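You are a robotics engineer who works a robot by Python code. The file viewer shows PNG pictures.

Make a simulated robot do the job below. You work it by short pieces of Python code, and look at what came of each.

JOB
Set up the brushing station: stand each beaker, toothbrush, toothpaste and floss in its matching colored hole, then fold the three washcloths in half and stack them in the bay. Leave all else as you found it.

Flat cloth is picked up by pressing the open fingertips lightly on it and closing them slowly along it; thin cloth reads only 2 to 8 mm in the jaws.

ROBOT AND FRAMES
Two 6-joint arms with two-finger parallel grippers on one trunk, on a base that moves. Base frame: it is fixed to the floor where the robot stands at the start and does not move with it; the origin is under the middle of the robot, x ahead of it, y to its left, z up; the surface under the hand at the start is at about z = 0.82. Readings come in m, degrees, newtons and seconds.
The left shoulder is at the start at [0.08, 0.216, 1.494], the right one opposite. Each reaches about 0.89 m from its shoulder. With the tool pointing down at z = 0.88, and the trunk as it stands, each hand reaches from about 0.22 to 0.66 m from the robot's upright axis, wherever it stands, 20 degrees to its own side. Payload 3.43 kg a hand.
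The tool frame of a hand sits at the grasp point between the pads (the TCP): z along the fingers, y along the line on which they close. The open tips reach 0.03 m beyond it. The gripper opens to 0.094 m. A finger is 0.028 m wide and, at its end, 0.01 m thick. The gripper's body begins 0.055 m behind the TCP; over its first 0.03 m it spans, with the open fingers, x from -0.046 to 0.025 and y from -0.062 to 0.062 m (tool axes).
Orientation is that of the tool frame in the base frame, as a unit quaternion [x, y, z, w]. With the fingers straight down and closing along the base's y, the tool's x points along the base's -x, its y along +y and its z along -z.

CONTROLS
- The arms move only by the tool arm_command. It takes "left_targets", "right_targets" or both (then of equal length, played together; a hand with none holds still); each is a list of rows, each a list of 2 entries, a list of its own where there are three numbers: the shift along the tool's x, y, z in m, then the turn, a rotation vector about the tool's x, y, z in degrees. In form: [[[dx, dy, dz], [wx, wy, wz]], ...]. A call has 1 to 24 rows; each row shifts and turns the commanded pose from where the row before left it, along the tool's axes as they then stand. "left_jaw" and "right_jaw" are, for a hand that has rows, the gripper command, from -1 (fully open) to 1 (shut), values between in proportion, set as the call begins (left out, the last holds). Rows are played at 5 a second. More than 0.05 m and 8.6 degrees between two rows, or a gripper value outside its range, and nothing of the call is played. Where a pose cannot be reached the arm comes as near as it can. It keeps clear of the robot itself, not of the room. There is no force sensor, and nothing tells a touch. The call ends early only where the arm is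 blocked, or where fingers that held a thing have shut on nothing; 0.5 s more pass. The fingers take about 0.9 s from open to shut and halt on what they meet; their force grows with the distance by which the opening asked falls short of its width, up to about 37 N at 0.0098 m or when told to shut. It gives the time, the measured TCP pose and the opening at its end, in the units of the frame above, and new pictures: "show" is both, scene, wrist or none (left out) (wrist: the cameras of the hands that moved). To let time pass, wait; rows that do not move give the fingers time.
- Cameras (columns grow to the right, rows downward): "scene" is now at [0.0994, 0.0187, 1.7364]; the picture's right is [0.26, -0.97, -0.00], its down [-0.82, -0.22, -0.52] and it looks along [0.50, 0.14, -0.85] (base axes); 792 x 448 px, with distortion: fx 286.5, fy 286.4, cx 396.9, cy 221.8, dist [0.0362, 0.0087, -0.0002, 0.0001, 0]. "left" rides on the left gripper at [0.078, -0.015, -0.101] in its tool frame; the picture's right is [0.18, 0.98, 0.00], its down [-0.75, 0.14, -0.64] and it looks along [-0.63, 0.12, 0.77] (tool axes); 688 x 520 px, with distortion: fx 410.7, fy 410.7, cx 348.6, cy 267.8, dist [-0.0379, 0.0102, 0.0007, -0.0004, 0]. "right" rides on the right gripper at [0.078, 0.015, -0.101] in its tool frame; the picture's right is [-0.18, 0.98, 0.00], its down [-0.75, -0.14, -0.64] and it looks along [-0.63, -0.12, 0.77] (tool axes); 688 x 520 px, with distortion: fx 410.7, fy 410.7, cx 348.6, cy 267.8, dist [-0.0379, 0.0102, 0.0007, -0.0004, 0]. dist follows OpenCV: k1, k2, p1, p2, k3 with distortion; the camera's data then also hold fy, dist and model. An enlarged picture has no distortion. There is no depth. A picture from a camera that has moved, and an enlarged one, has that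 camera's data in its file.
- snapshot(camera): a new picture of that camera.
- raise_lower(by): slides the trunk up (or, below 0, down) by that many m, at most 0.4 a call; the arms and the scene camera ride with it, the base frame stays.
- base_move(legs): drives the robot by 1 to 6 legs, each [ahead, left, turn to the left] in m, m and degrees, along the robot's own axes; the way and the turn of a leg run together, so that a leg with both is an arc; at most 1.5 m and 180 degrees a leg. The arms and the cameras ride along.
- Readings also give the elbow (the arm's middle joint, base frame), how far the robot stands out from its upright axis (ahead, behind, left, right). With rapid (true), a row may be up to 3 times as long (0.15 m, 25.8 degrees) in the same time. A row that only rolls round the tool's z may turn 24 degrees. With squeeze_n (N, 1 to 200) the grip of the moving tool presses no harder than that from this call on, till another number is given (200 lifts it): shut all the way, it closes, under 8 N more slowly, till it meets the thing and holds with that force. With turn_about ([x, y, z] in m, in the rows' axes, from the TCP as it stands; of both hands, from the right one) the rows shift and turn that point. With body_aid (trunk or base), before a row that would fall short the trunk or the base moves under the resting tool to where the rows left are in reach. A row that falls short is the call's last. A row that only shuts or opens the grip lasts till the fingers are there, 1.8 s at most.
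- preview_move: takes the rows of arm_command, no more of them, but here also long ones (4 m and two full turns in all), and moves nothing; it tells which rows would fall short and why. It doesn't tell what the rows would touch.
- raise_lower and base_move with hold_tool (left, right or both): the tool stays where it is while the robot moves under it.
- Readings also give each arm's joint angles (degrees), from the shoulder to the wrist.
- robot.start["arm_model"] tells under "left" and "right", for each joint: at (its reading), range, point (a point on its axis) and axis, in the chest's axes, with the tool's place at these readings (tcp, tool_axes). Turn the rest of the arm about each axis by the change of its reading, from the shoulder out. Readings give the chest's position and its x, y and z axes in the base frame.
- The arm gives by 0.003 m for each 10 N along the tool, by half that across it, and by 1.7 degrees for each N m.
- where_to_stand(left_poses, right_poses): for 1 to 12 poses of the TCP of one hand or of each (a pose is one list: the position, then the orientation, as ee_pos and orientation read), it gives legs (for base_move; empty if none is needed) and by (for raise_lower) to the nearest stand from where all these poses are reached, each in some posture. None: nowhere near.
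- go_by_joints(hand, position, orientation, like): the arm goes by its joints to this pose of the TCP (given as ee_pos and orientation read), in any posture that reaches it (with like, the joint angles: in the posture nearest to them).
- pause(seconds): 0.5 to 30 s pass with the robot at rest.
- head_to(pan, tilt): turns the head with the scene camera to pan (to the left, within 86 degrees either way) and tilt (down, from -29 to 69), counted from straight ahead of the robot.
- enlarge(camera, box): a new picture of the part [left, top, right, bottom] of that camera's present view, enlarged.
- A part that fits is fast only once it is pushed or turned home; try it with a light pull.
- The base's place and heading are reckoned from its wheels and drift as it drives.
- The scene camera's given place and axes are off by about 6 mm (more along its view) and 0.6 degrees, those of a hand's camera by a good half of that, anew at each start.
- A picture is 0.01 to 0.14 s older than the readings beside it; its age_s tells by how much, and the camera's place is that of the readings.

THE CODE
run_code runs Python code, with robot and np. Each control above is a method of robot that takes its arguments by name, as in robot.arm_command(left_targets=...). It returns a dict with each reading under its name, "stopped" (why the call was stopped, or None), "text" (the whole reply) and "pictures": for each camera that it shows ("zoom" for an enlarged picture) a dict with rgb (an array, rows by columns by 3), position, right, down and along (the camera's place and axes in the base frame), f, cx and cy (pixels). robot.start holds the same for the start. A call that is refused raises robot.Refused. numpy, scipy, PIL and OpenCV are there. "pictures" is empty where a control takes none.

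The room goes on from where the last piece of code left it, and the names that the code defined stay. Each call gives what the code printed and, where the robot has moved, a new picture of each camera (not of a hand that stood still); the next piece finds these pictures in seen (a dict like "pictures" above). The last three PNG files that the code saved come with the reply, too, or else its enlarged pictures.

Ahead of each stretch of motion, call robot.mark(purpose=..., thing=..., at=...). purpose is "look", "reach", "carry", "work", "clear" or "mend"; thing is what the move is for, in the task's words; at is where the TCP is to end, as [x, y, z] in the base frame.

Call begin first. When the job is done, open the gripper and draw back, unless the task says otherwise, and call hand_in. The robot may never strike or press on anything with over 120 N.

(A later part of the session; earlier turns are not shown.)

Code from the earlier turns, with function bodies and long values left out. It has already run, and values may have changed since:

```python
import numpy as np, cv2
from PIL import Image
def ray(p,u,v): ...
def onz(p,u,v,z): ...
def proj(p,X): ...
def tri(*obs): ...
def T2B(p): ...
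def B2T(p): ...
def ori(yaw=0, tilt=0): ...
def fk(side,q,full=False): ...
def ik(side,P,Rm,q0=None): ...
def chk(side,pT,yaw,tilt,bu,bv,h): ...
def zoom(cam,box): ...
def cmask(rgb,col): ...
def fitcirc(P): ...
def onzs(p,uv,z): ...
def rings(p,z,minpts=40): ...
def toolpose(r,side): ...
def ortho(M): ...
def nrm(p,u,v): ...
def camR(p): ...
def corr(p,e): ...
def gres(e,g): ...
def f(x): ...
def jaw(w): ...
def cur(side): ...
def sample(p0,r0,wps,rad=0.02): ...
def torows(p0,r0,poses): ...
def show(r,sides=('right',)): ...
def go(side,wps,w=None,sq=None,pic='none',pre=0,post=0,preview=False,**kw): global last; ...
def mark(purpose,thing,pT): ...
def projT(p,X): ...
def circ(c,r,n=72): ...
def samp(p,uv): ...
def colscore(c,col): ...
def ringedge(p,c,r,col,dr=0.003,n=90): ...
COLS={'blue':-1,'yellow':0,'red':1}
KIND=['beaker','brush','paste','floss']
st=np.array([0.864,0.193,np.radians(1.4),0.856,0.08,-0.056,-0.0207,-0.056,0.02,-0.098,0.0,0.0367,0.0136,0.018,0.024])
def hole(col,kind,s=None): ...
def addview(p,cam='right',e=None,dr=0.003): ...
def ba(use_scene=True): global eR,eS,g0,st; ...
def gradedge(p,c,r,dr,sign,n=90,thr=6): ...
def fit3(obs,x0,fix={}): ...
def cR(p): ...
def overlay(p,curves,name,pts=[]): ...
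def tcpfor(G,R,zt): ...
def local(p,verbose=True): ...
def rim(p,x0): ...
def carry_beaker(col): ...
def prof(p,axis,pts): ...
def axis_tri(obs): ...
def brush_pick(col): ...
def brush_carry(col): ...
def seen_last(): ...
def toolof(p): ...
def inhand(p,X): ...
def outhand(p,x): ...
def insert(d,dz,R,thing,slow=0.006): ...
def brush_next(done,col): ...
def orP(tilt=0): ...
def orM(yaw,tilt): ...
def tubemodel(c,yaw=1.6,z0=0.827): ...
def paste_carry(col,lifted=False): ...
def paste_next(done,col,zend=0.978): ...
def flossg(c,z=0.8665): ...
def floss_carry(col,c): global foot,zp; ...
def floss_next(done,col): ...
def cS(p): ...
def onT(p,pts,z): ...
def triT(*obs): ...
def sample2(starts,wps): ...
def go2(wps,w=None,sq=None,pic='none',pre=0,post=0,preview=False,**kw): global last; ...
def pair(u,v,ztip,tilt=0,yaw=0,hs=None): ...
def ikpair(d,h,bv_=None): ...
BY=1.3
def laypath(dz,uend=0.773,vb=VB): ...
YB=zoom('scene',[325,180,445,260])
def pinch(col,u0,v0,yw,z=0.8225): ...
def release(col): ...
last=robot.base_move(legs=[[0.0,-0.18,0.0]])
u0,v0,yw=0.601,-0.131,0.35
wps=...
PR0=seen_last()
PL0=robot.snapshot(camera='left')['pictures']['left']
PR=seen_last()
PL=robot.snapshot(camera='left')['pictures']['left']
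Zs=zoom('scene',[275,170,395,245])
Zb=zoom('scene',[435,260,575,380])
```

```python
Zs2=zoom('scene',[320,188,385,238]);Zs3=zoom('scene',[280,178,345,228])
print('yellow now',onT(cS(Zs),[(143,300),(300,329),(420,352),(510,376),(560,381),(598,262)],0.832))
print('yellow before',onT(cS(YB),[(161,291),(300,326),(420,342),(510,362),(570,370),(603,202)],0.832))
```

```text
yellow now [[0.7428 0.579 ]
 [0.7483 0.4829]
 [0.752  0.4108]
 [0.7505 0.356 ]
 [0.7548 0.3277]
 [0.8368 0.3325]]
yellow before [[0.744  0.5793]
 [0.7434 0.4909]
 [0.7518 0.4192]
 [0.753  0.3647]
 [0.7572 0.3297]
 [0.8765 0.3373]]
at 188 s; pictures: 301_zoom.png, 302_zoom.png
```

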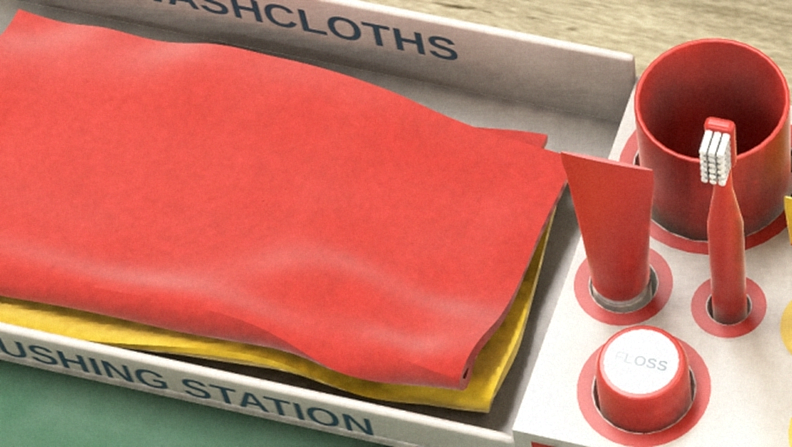

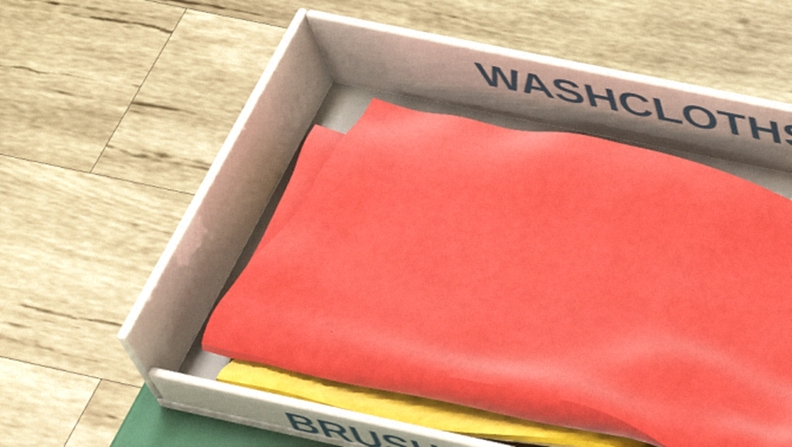

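```python
mark('work','blue washcloth',pair(0.61,v0,0.968,10,yw)['right'][0])
wps=[(pair(u0,v0,0.83,0,yw),0.006),(pair(u0,v0,0.87,0,yw),0.016),(pair(u0+0.002,v0,0.93,4,yw),0.022),(pair(0.612,v0+0.004,0.97,10,yw),0.02)]
go2(wps,w=0,sq=20,pre=1)
assert min(last['left_grip_width'],last['right_grip_width'])>0.002
Zl=zoom('left',[220,0,460,270]);Zs=zoom('scene',[440,250,580,350])
```

```text
t 190.1 left T [ 0.606  -0.0333  0.9974] eul [90.  -9.9  0.1] w 0.005 q [-50.8, 12.8, 0.0, 106.1, -8.2, -112.3, -42.5] chest 1.4237 stopped None
t 190.1 right T [ 0.6078 -0.2207  0.9968] eul [89.6 -9.5 -0.3] w 0.0053 q [16.3, -7.7, 0.0, 130.2, 3.3, -113.6, 74.7] chest 1.4237 stopped None
at 191 s; pictures: scene, right, left, 304_zoom.png, 305_zoom.png
```

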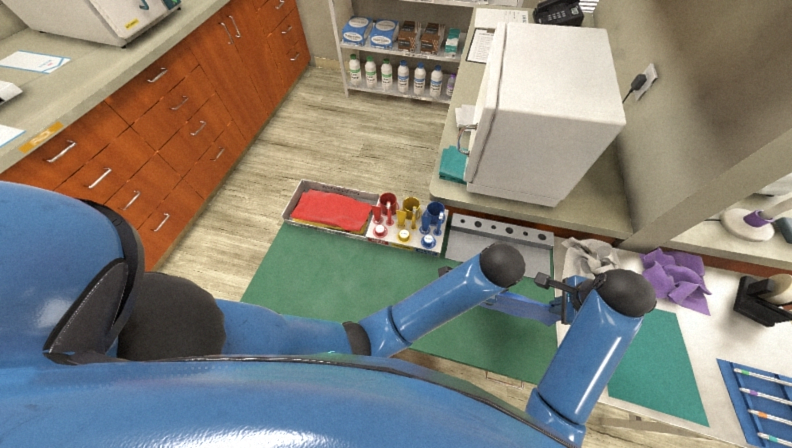

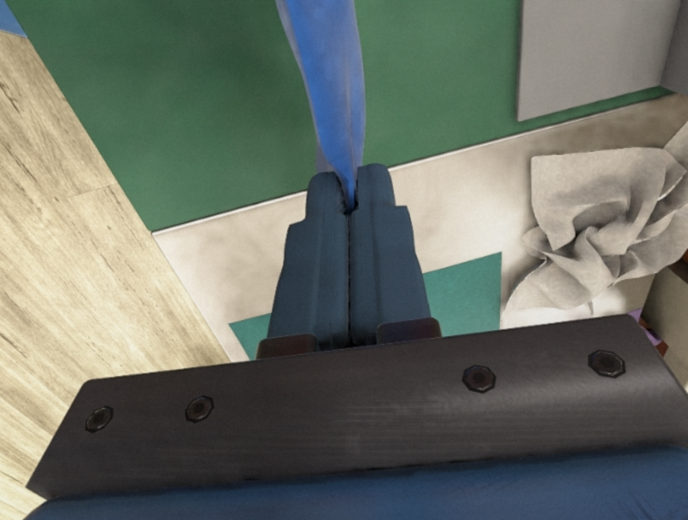

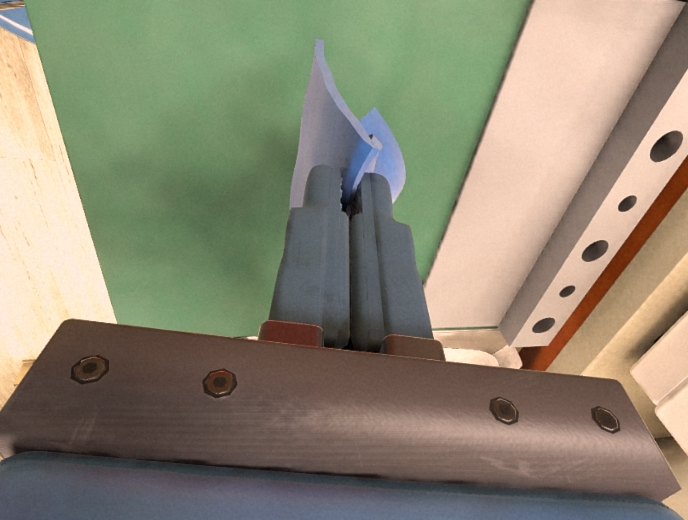

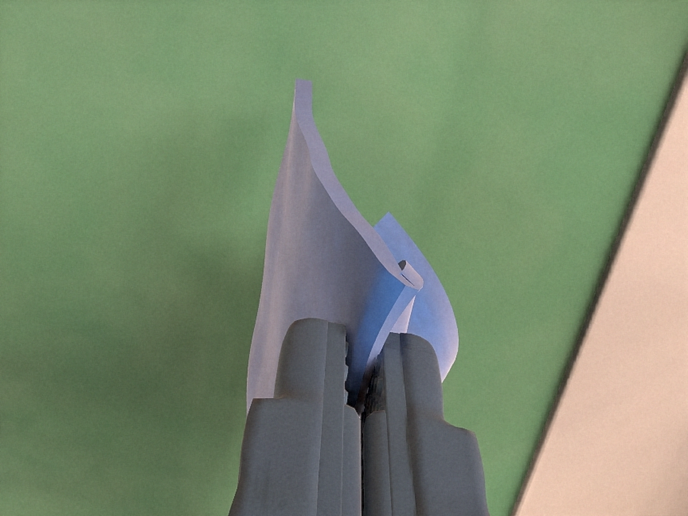

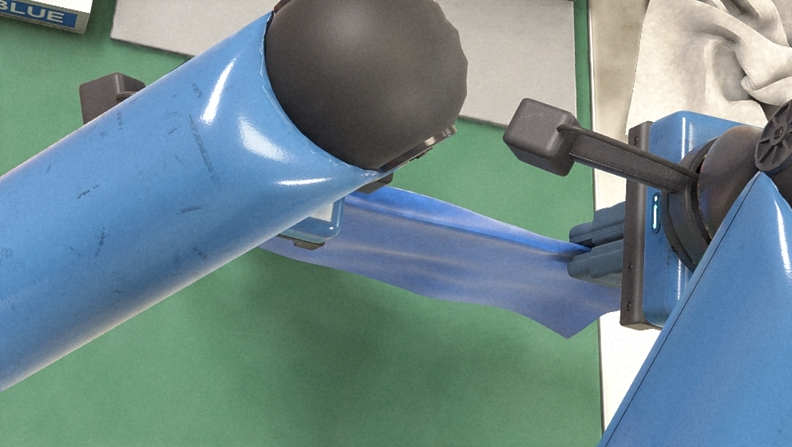

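```python
VB=0.462
mark('carry','blue washcloth',pair(0.77,VB,0.864,32,BY)['right'][0])
last=robot.base_move(legs=[[0.0,0.18,0.0]]);show(last,('left','right'));print(last['robot x, y, heading'])
SS=robot.snapshot(camera='scene')['pictures']['scene']
Zs=zoom('scene',[325,180,465,262])
overlay(cS(Zs),[circ(hole(c,k),st[11+i]) for c in COLS for i,k in enumerate(KIND)]+[np.array([[0.9013,0.3184,0.8684],[0.8965,0.607,0.8684]])],'o1.png')
```

```text
t 193.1 left T [0.6073 0.1439 0.9971] eul [90.  -9.9 -0.1] w 0.005 q [-50.9, 12.8, 0.0, 106.0, -8.3, -112.3, -42.4] chest 1.4237 stopped None
t 193.1 right T [ 0.6096 -0.043   0.9958] eul [89.6 -9.3 -0.5] w 0.0053 q [16.3, -7.6, 0.0, 130.1, 3.3, -113.6, 74.7] chest 1.4237 stopped None
[0.1628, 0.3031, 14.6]
at 194 s; pictures: scene, right, left, o1.png
```

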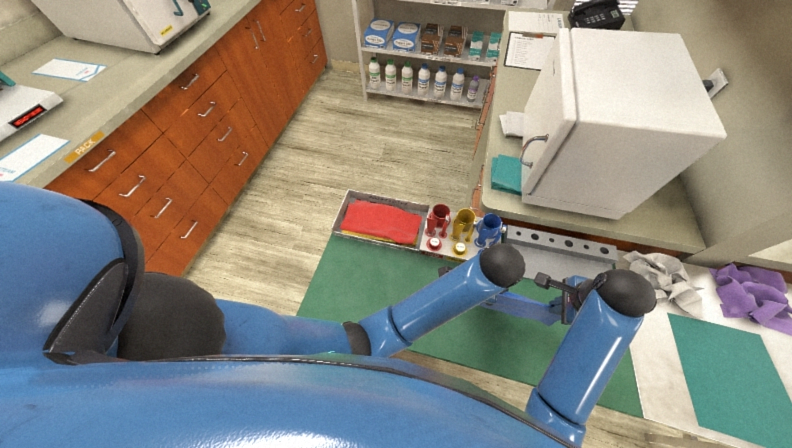

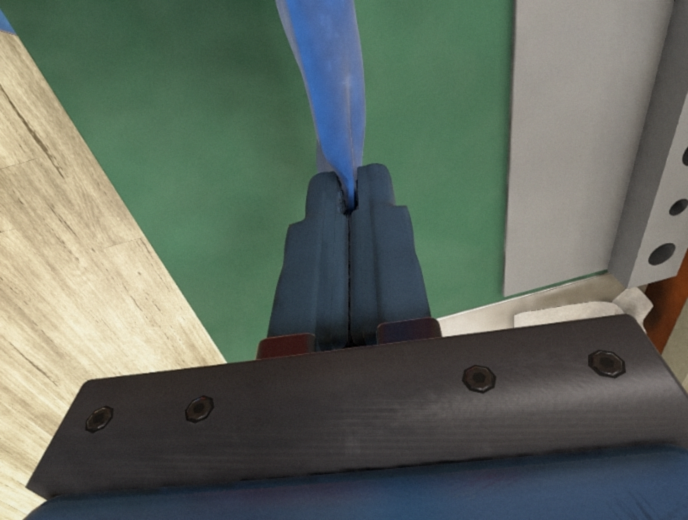

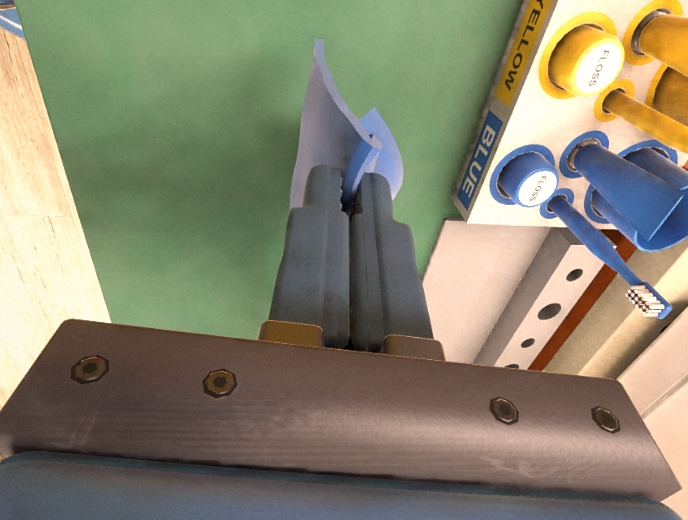

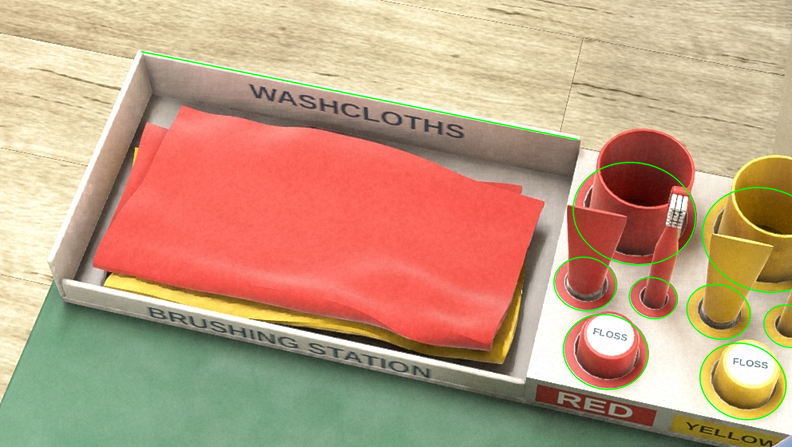

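```python
E=pair(0.883,VB,0.982,30,BY)
wps=[(pair(0.625,0.09,0.976,12,0.4),0.028),(pair(0.645,0.41,0.982,16,0.7),0.044),(pair(0.69,VB,0.985,20,0.9),0.036),(pair(0.82,VB,0.986,27,1.2),0.036),(pair(0.868,VB,0.984,29.5,BY),0.024),(E,0.012)]
go2(wps,preview=True)
go2(wps)
Zs=zoom('scene',[320,160,450,260]);Zl=zoom('left',[170,0,440,250]);Zk=zoom('right',[150,0,440,280])
```

```text
18 every row is in reach
t 199.0 left T [0.8651 0.5584 1.0071] eul [ 88.7 -29.9  -0.2] w 0.0049 q [11.4, 18.8, 0.0, 94.6, 5.3, -83.9, -99.1] chest 1.4237 stopped None
t 199.0 right T [0.8694 0.3722 1.008 ] eul [ 88.6 -29.9  -0.6] w 0.0052 q [-36.3, 36.6, 0.0, 65.7, -17.0, -77.5, 124.9] chest 1.4237 stopped None
at 200 s; pictures: scene, right, left, 313_zoom.png, 314_zoom.png, 315_zoom.png
```

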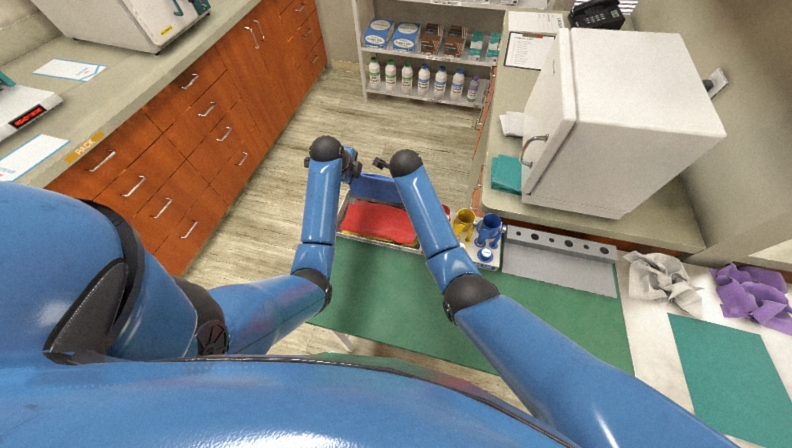

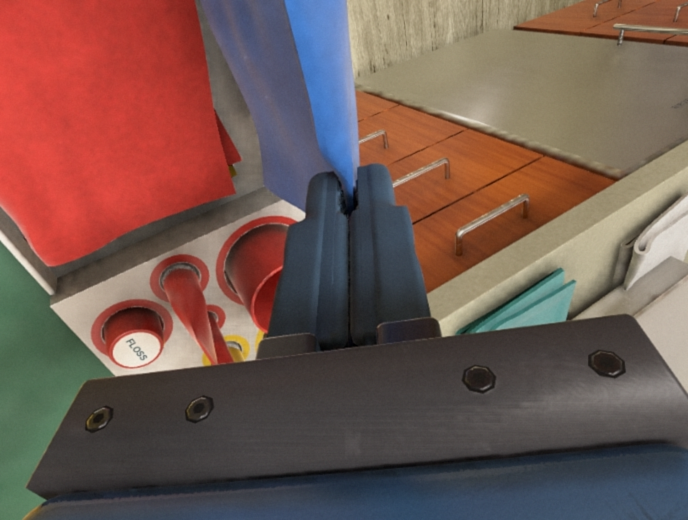

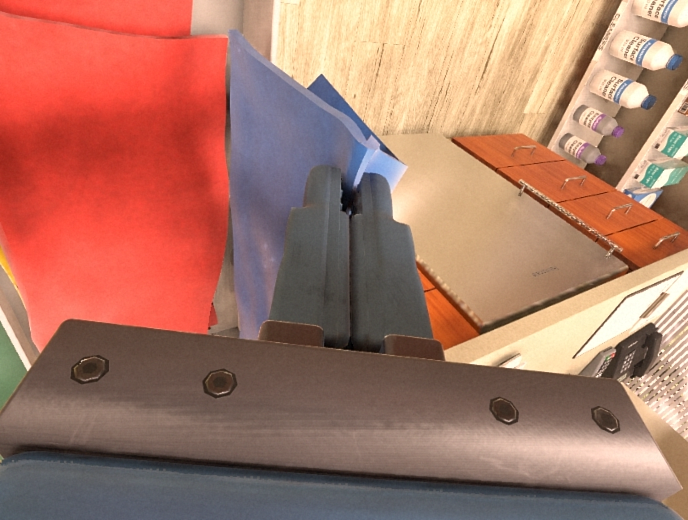

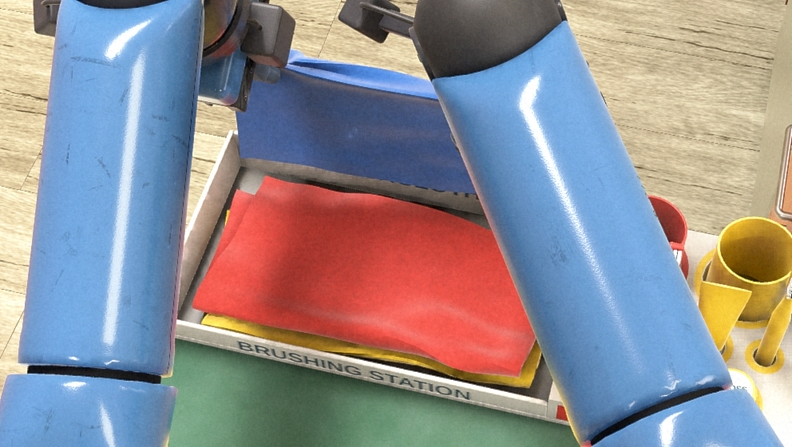

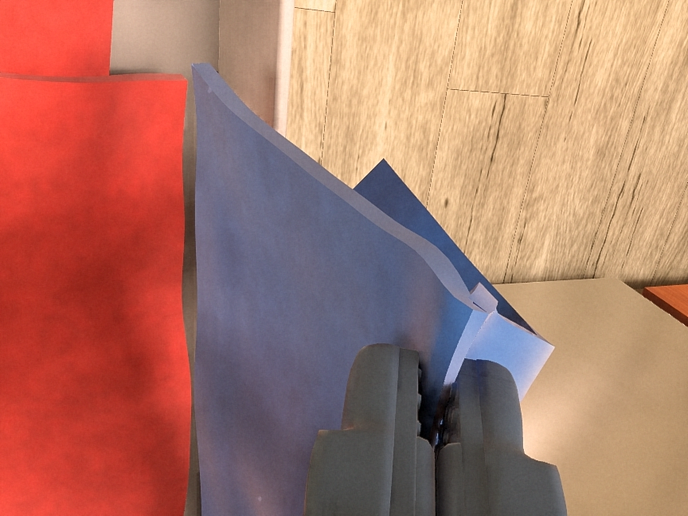

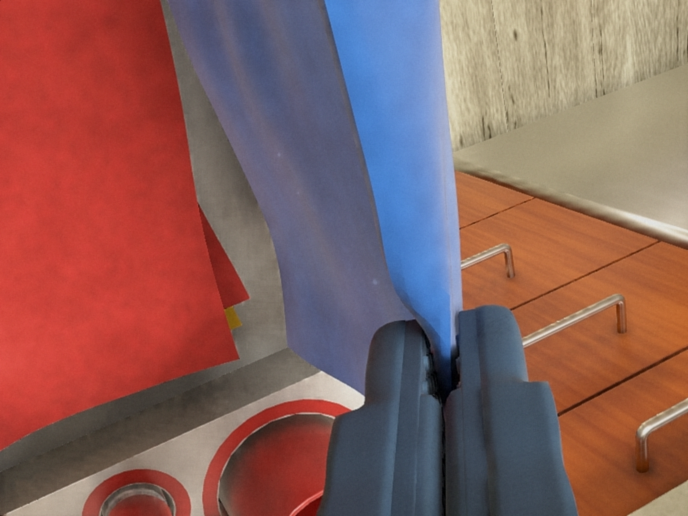

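```python
print('near-left',triT((cS(Zs),240,159),(Zl,193,65)))
for z in (0.868,0.876,0.884): print(z,onT(cS(Zs),[(300,164),(380,178),(460,194)],z),onT(cR(Zk),[(165,5),(265,215),(289,347)],z),'far-left',onT(Zl,[(384,158)],z))
print('red edge',onT(cS(Zs),[(265,176),(350,192),(420,205),(485,228)],0.84))
```

```text
near-left (array([0.8698, 0.5899, 0.8713]), [0.0001, 0.0001])
0.868 [[0.8797 0.5444]
 [0.8829 0.4804]
 [0.8843 0.4168]] [[0.8752 0.4362]
 [0.8831 0.3799]
 [0.877  0.3369]] far-left [[0.9256 0.5711]]
0.876 [[0.8741 0.5416]
 [0.8774 0.4782]
 [0.8787 0.4153]] [[0.8736 0.4366]
 [0.8812 0.3823]
 [0.8753 0.3407]] far-left [[0.921  0.5735]]
0.884 [[0.8686 0.5388]
 [0.8718 0.476 ]
 [0.8731 0.4138]] [[0.872  0.437 ]
 [0.8793 0.3847]
 [0.8736 0.3446]] far-left [[0.9164 0.5759]]
red edge [[0.8804 0.5773]
 [0.883  0.5068]
 [0.8854 0.4498]
 [0.8775 0.3949]]
at 200 s; pictures: none, as the robot has not moved
```

```python
VB=0.4635
wps=[(pair(0.893,VB,0.963,30,BY),0.014),(pair(0.888,VB,0.951,30,BY),0.012),(pair(0.872,VB,0.937,30,BY),0.014),(pair(0.84,VB,0.910,31,BY),0.016),(pair(0.806,VB,0.885,32,1.5),0.016),(pair(0.779,VB,0.868,32,1.8),0.013),(pair(0.766,VB,0.864,32,2.0),0.007)]
go2(wps)
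Zs=zoom('scene',[320,175,450,265]);Zl=zoom('left',[290,40,560,270])
```

```text
t 203.7 left T [0.7475 0.5565 0.89  ] eul [ 87.6 -31.8  -1.3] w 0.0049 q [14.6, -3.1, 0.0, 100.5, 7.1, -66.2, -103.4] chest 1.4237 stopped None
t 203.7 right T [0.754  0.3699 0.8899] eul [ 87.7 -31.9  -1.2] w 0.0053 q [-44.7, 18.5, 0.0, 73.1, -22.5, -68.6, 136.6] chest 1.4237 stopped None
at 204 s; pictures: scene, right, left, 318_zoom.png, 319_zoom.png
```

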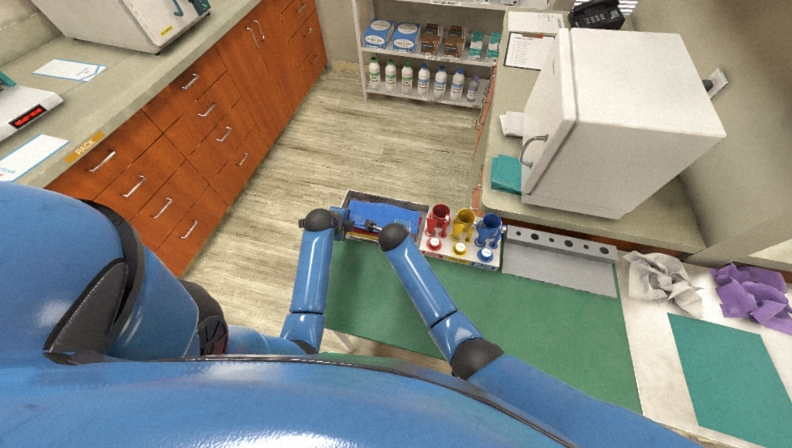

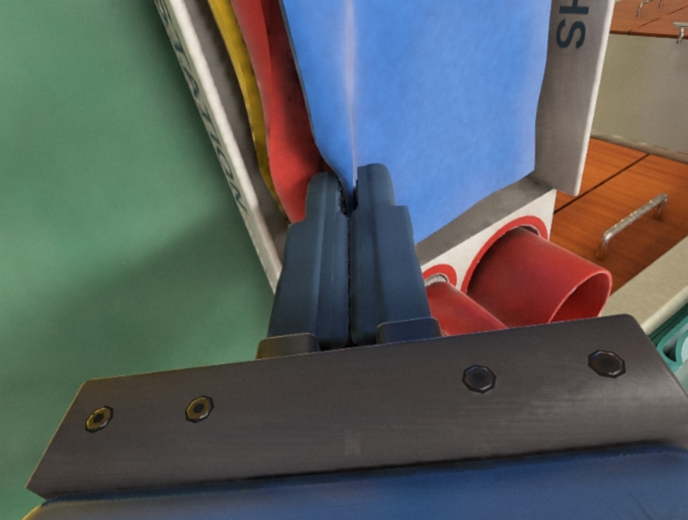

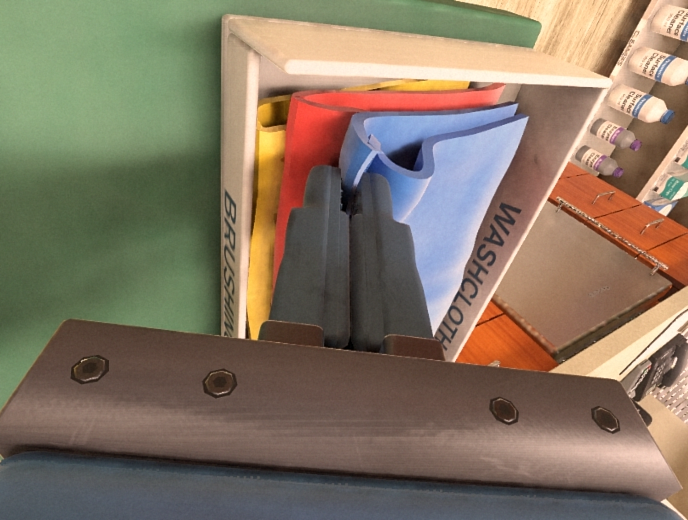

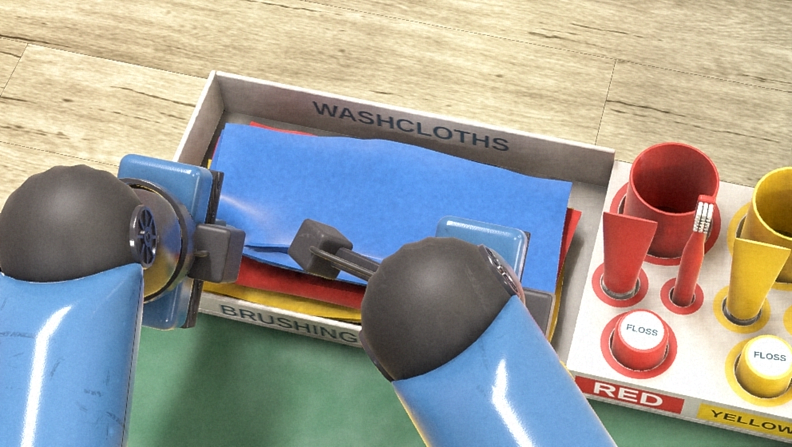

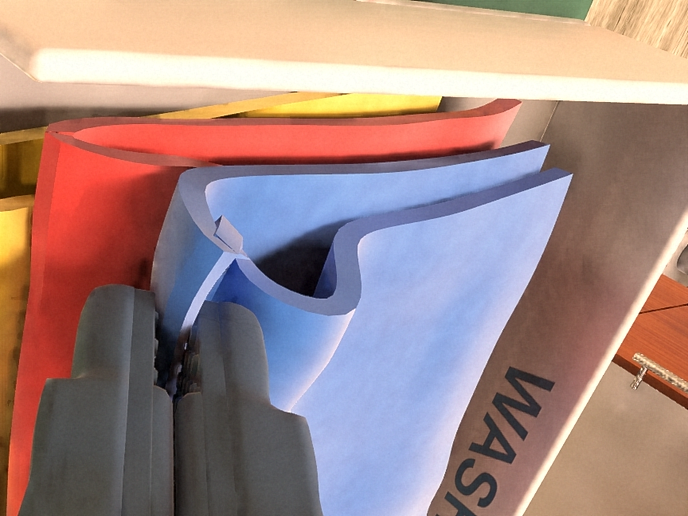

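```python
release('blue')
Zs=zoom('scene',[320,175,450,265]);Zl=zoom('left',[330,0,688,300]);Zk=zoom('right',[330,0,688,300])
```

```text
t 205.0 left T [0.7473 0.5554 0.8892] eul [ 87.6 -31.8  -1.3] w 0.016 q [14.4, -3.2, 0.0, 100.5, 7.0, -66.1, -103.2] chest 1.4237 stopped None
t 205.0 right T [0.7544 0.3688 0.8894] eul [ 87.2 -31.9  -1.6] w 0.0162 q [-44.5, 18.3, 0.0, 73.3, -22.2, -68.3, 135.8] chest 1.4237 stopped None
t 206.8 left T [0.6797 0.5486 0.9344] eul [ 88.2 -25.   -0.4] w 0.016 q [15.9, -9.5, 0.0, 117.0, 6.3, -83.2, -103.4] chest 1.4237 stopped None
t 206.8 right T [0.6857 0.3639 0.9336] eul [ 88.5 -25.1   0.2] w 0.0162 q [-48.9, 13.1, 0.0, 90.8, -18.8, -87.0, 135.4] chest 1.4237 stopped None
at 207 s; pictures: scene, right, left, 323_zoom.png, 324_zoom.png, 325_zoom.png
```

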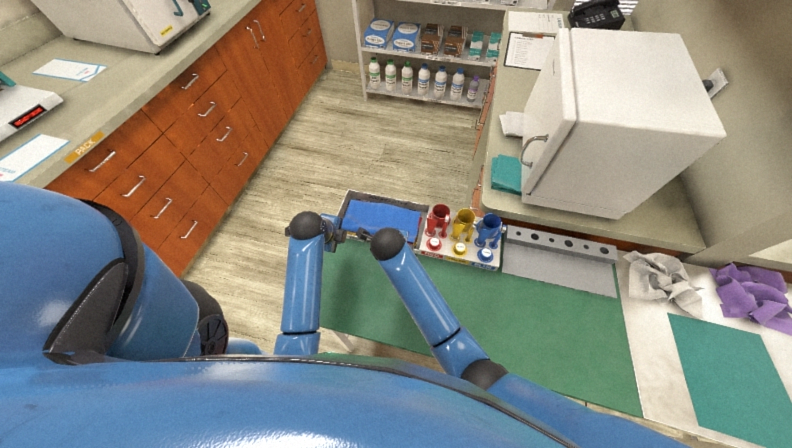

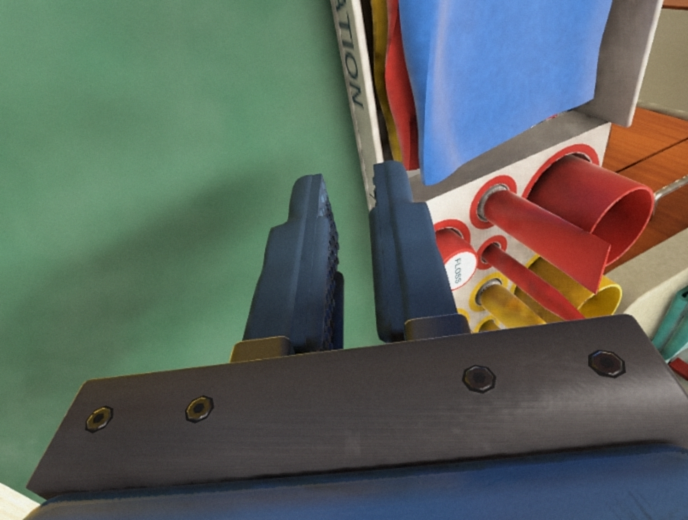

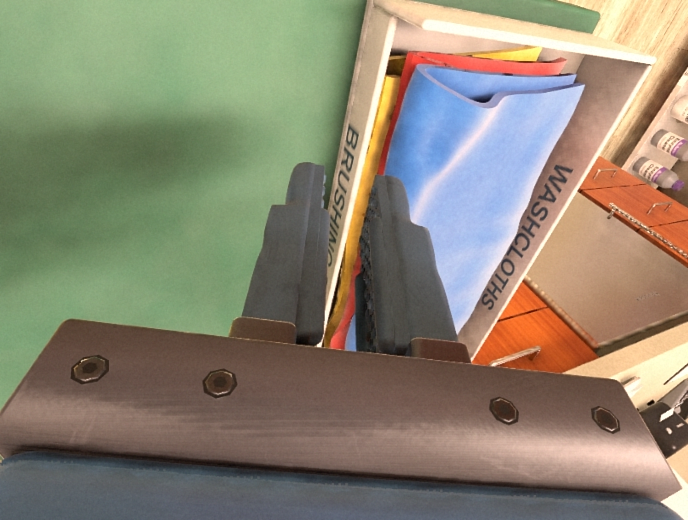

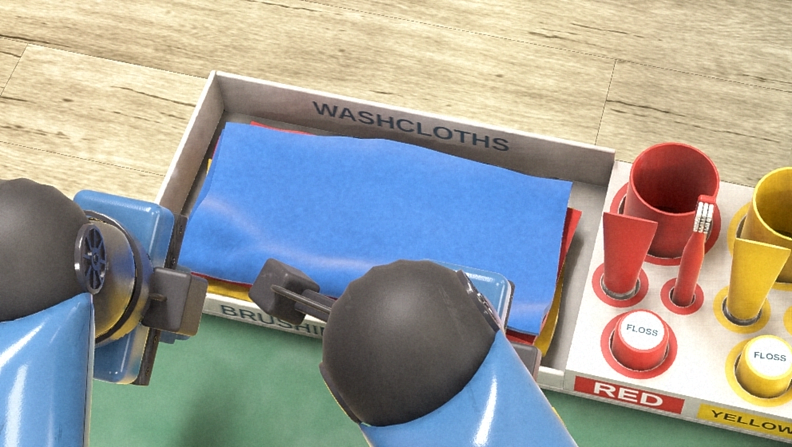

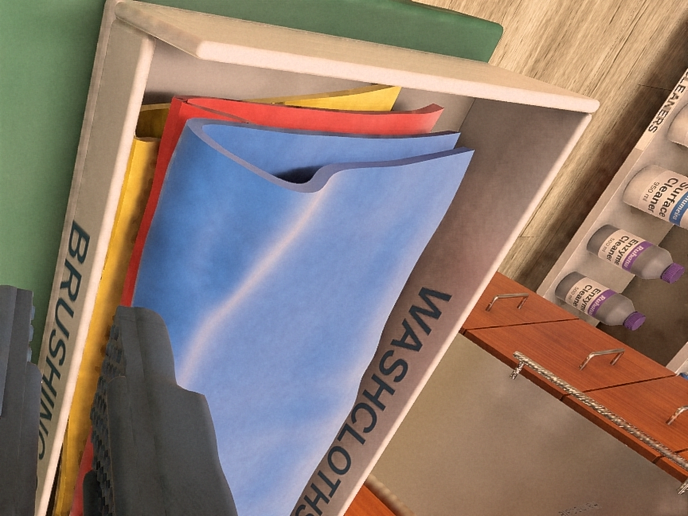

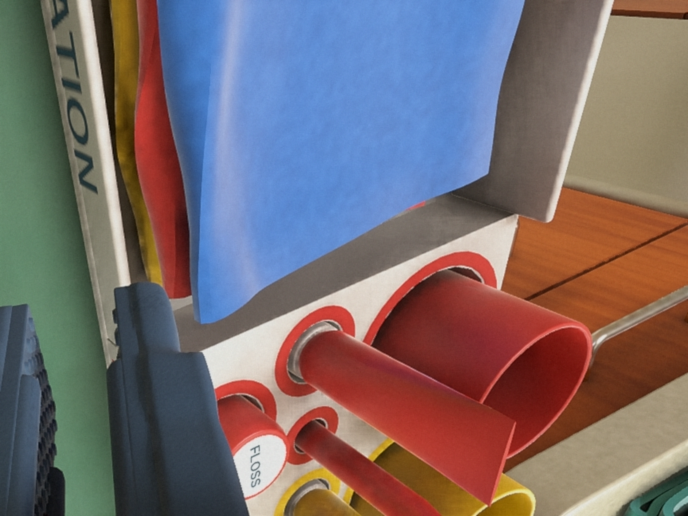

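```python
pl,rl=cur('left');pr,rr=cur('right')
wps=[({'left':(pl+[-0.025,0.004,0.025],orP(22)),'right':(pr+[-0.025,-0.02,0.025],orP(22))},0.025),
     ({'left':((0.61,0.58,1.005),orP(16)),'right':((0.615,0.12,1.0),orP(16))},0.045),
     ({'left':((0.60,0.59,1.01),orP(16)),'right':((0.60,0.04,1.01),orP(16))},0.03)]
go2(wps,preview=True)
mark('clear','washcloths',(0.60,0.04,1.01))
go2(wps,w=0.094,sq=200)
Zs=zoom('scene',[325,180,435,255]);Zt=zoom('scene',[410,195,520,278]);Zu=zoom('scene',[480,190,792,448])
```

```text
10 every row is in reach
t 209.3 left T [0.6001 0.5911 1.0099] eul [ 88.9 -16.    0.3] w 0.0937 q [28.4, -9.4, 0.0, 133.3, 8.3, -109.7, -113.2] chest 1.4237 stopped None
t 209.3 right T [0.598  0.0399 1.0101] eul [ 88.8 -16.2   0. ] w 0.0939 q [-0.9, -14.7, 0.0, 138.0, -0.3, -107.0, 89.4] chest 1.4237 stopped None
at 209 s; pictures: scene, right, left, 329_zoom.png, 330_zoom.png, 331_zoom.png
```

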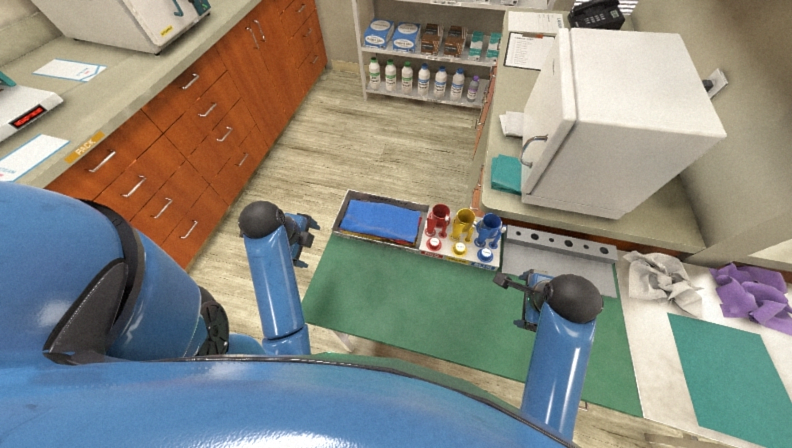

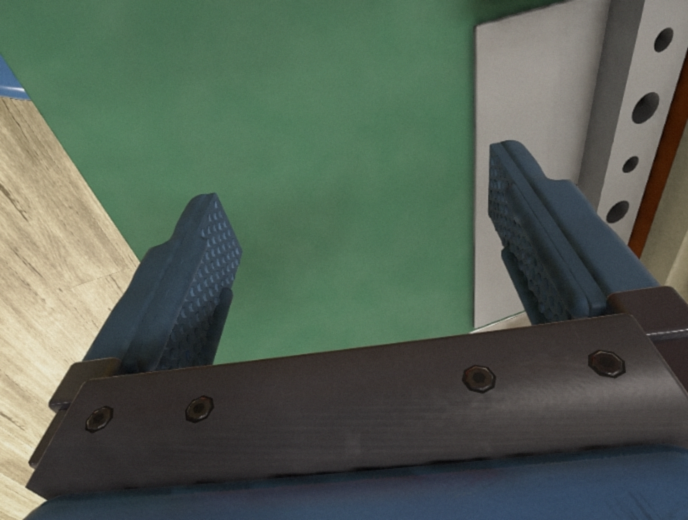

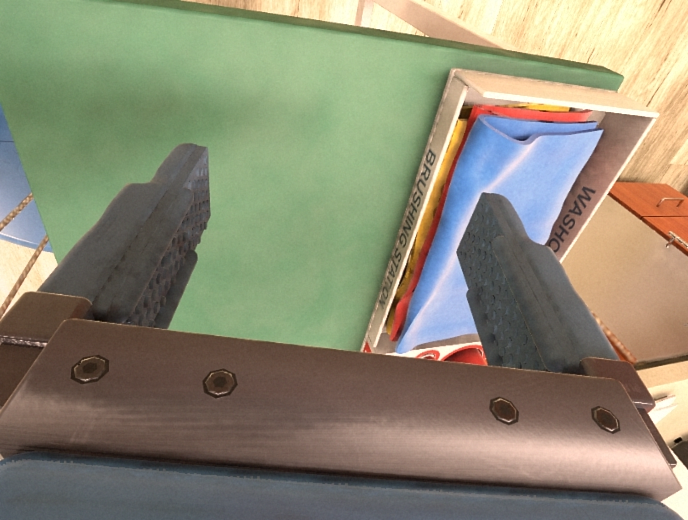

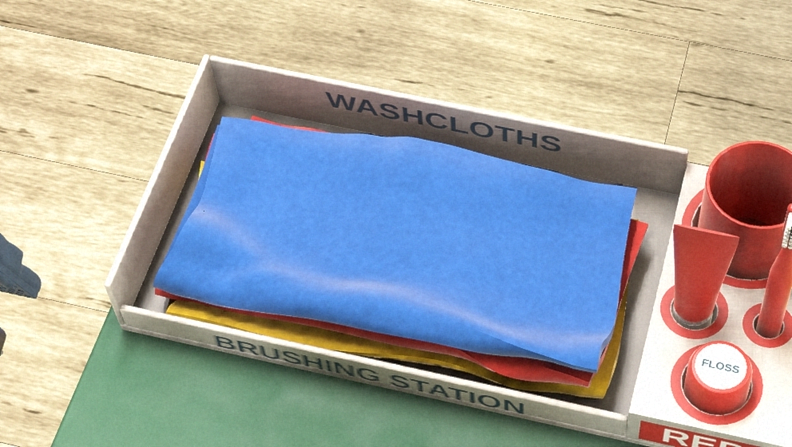

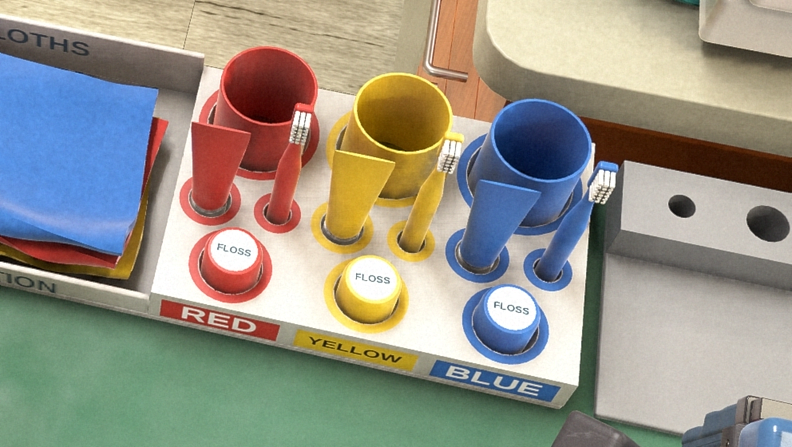

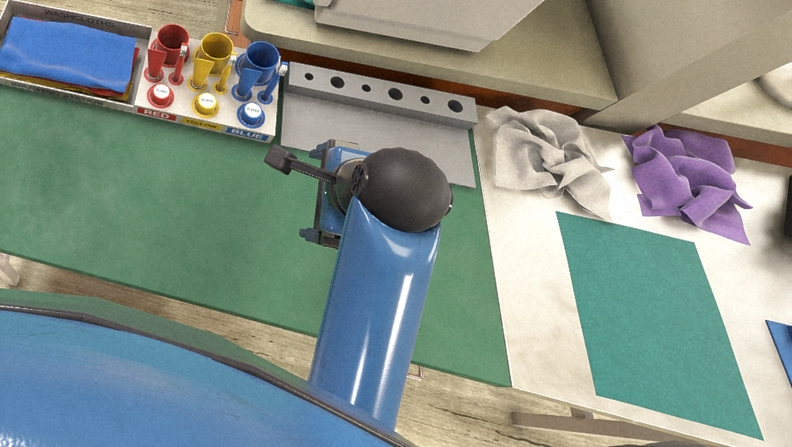

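Request:
hand_in()

```text
Handed in.
```

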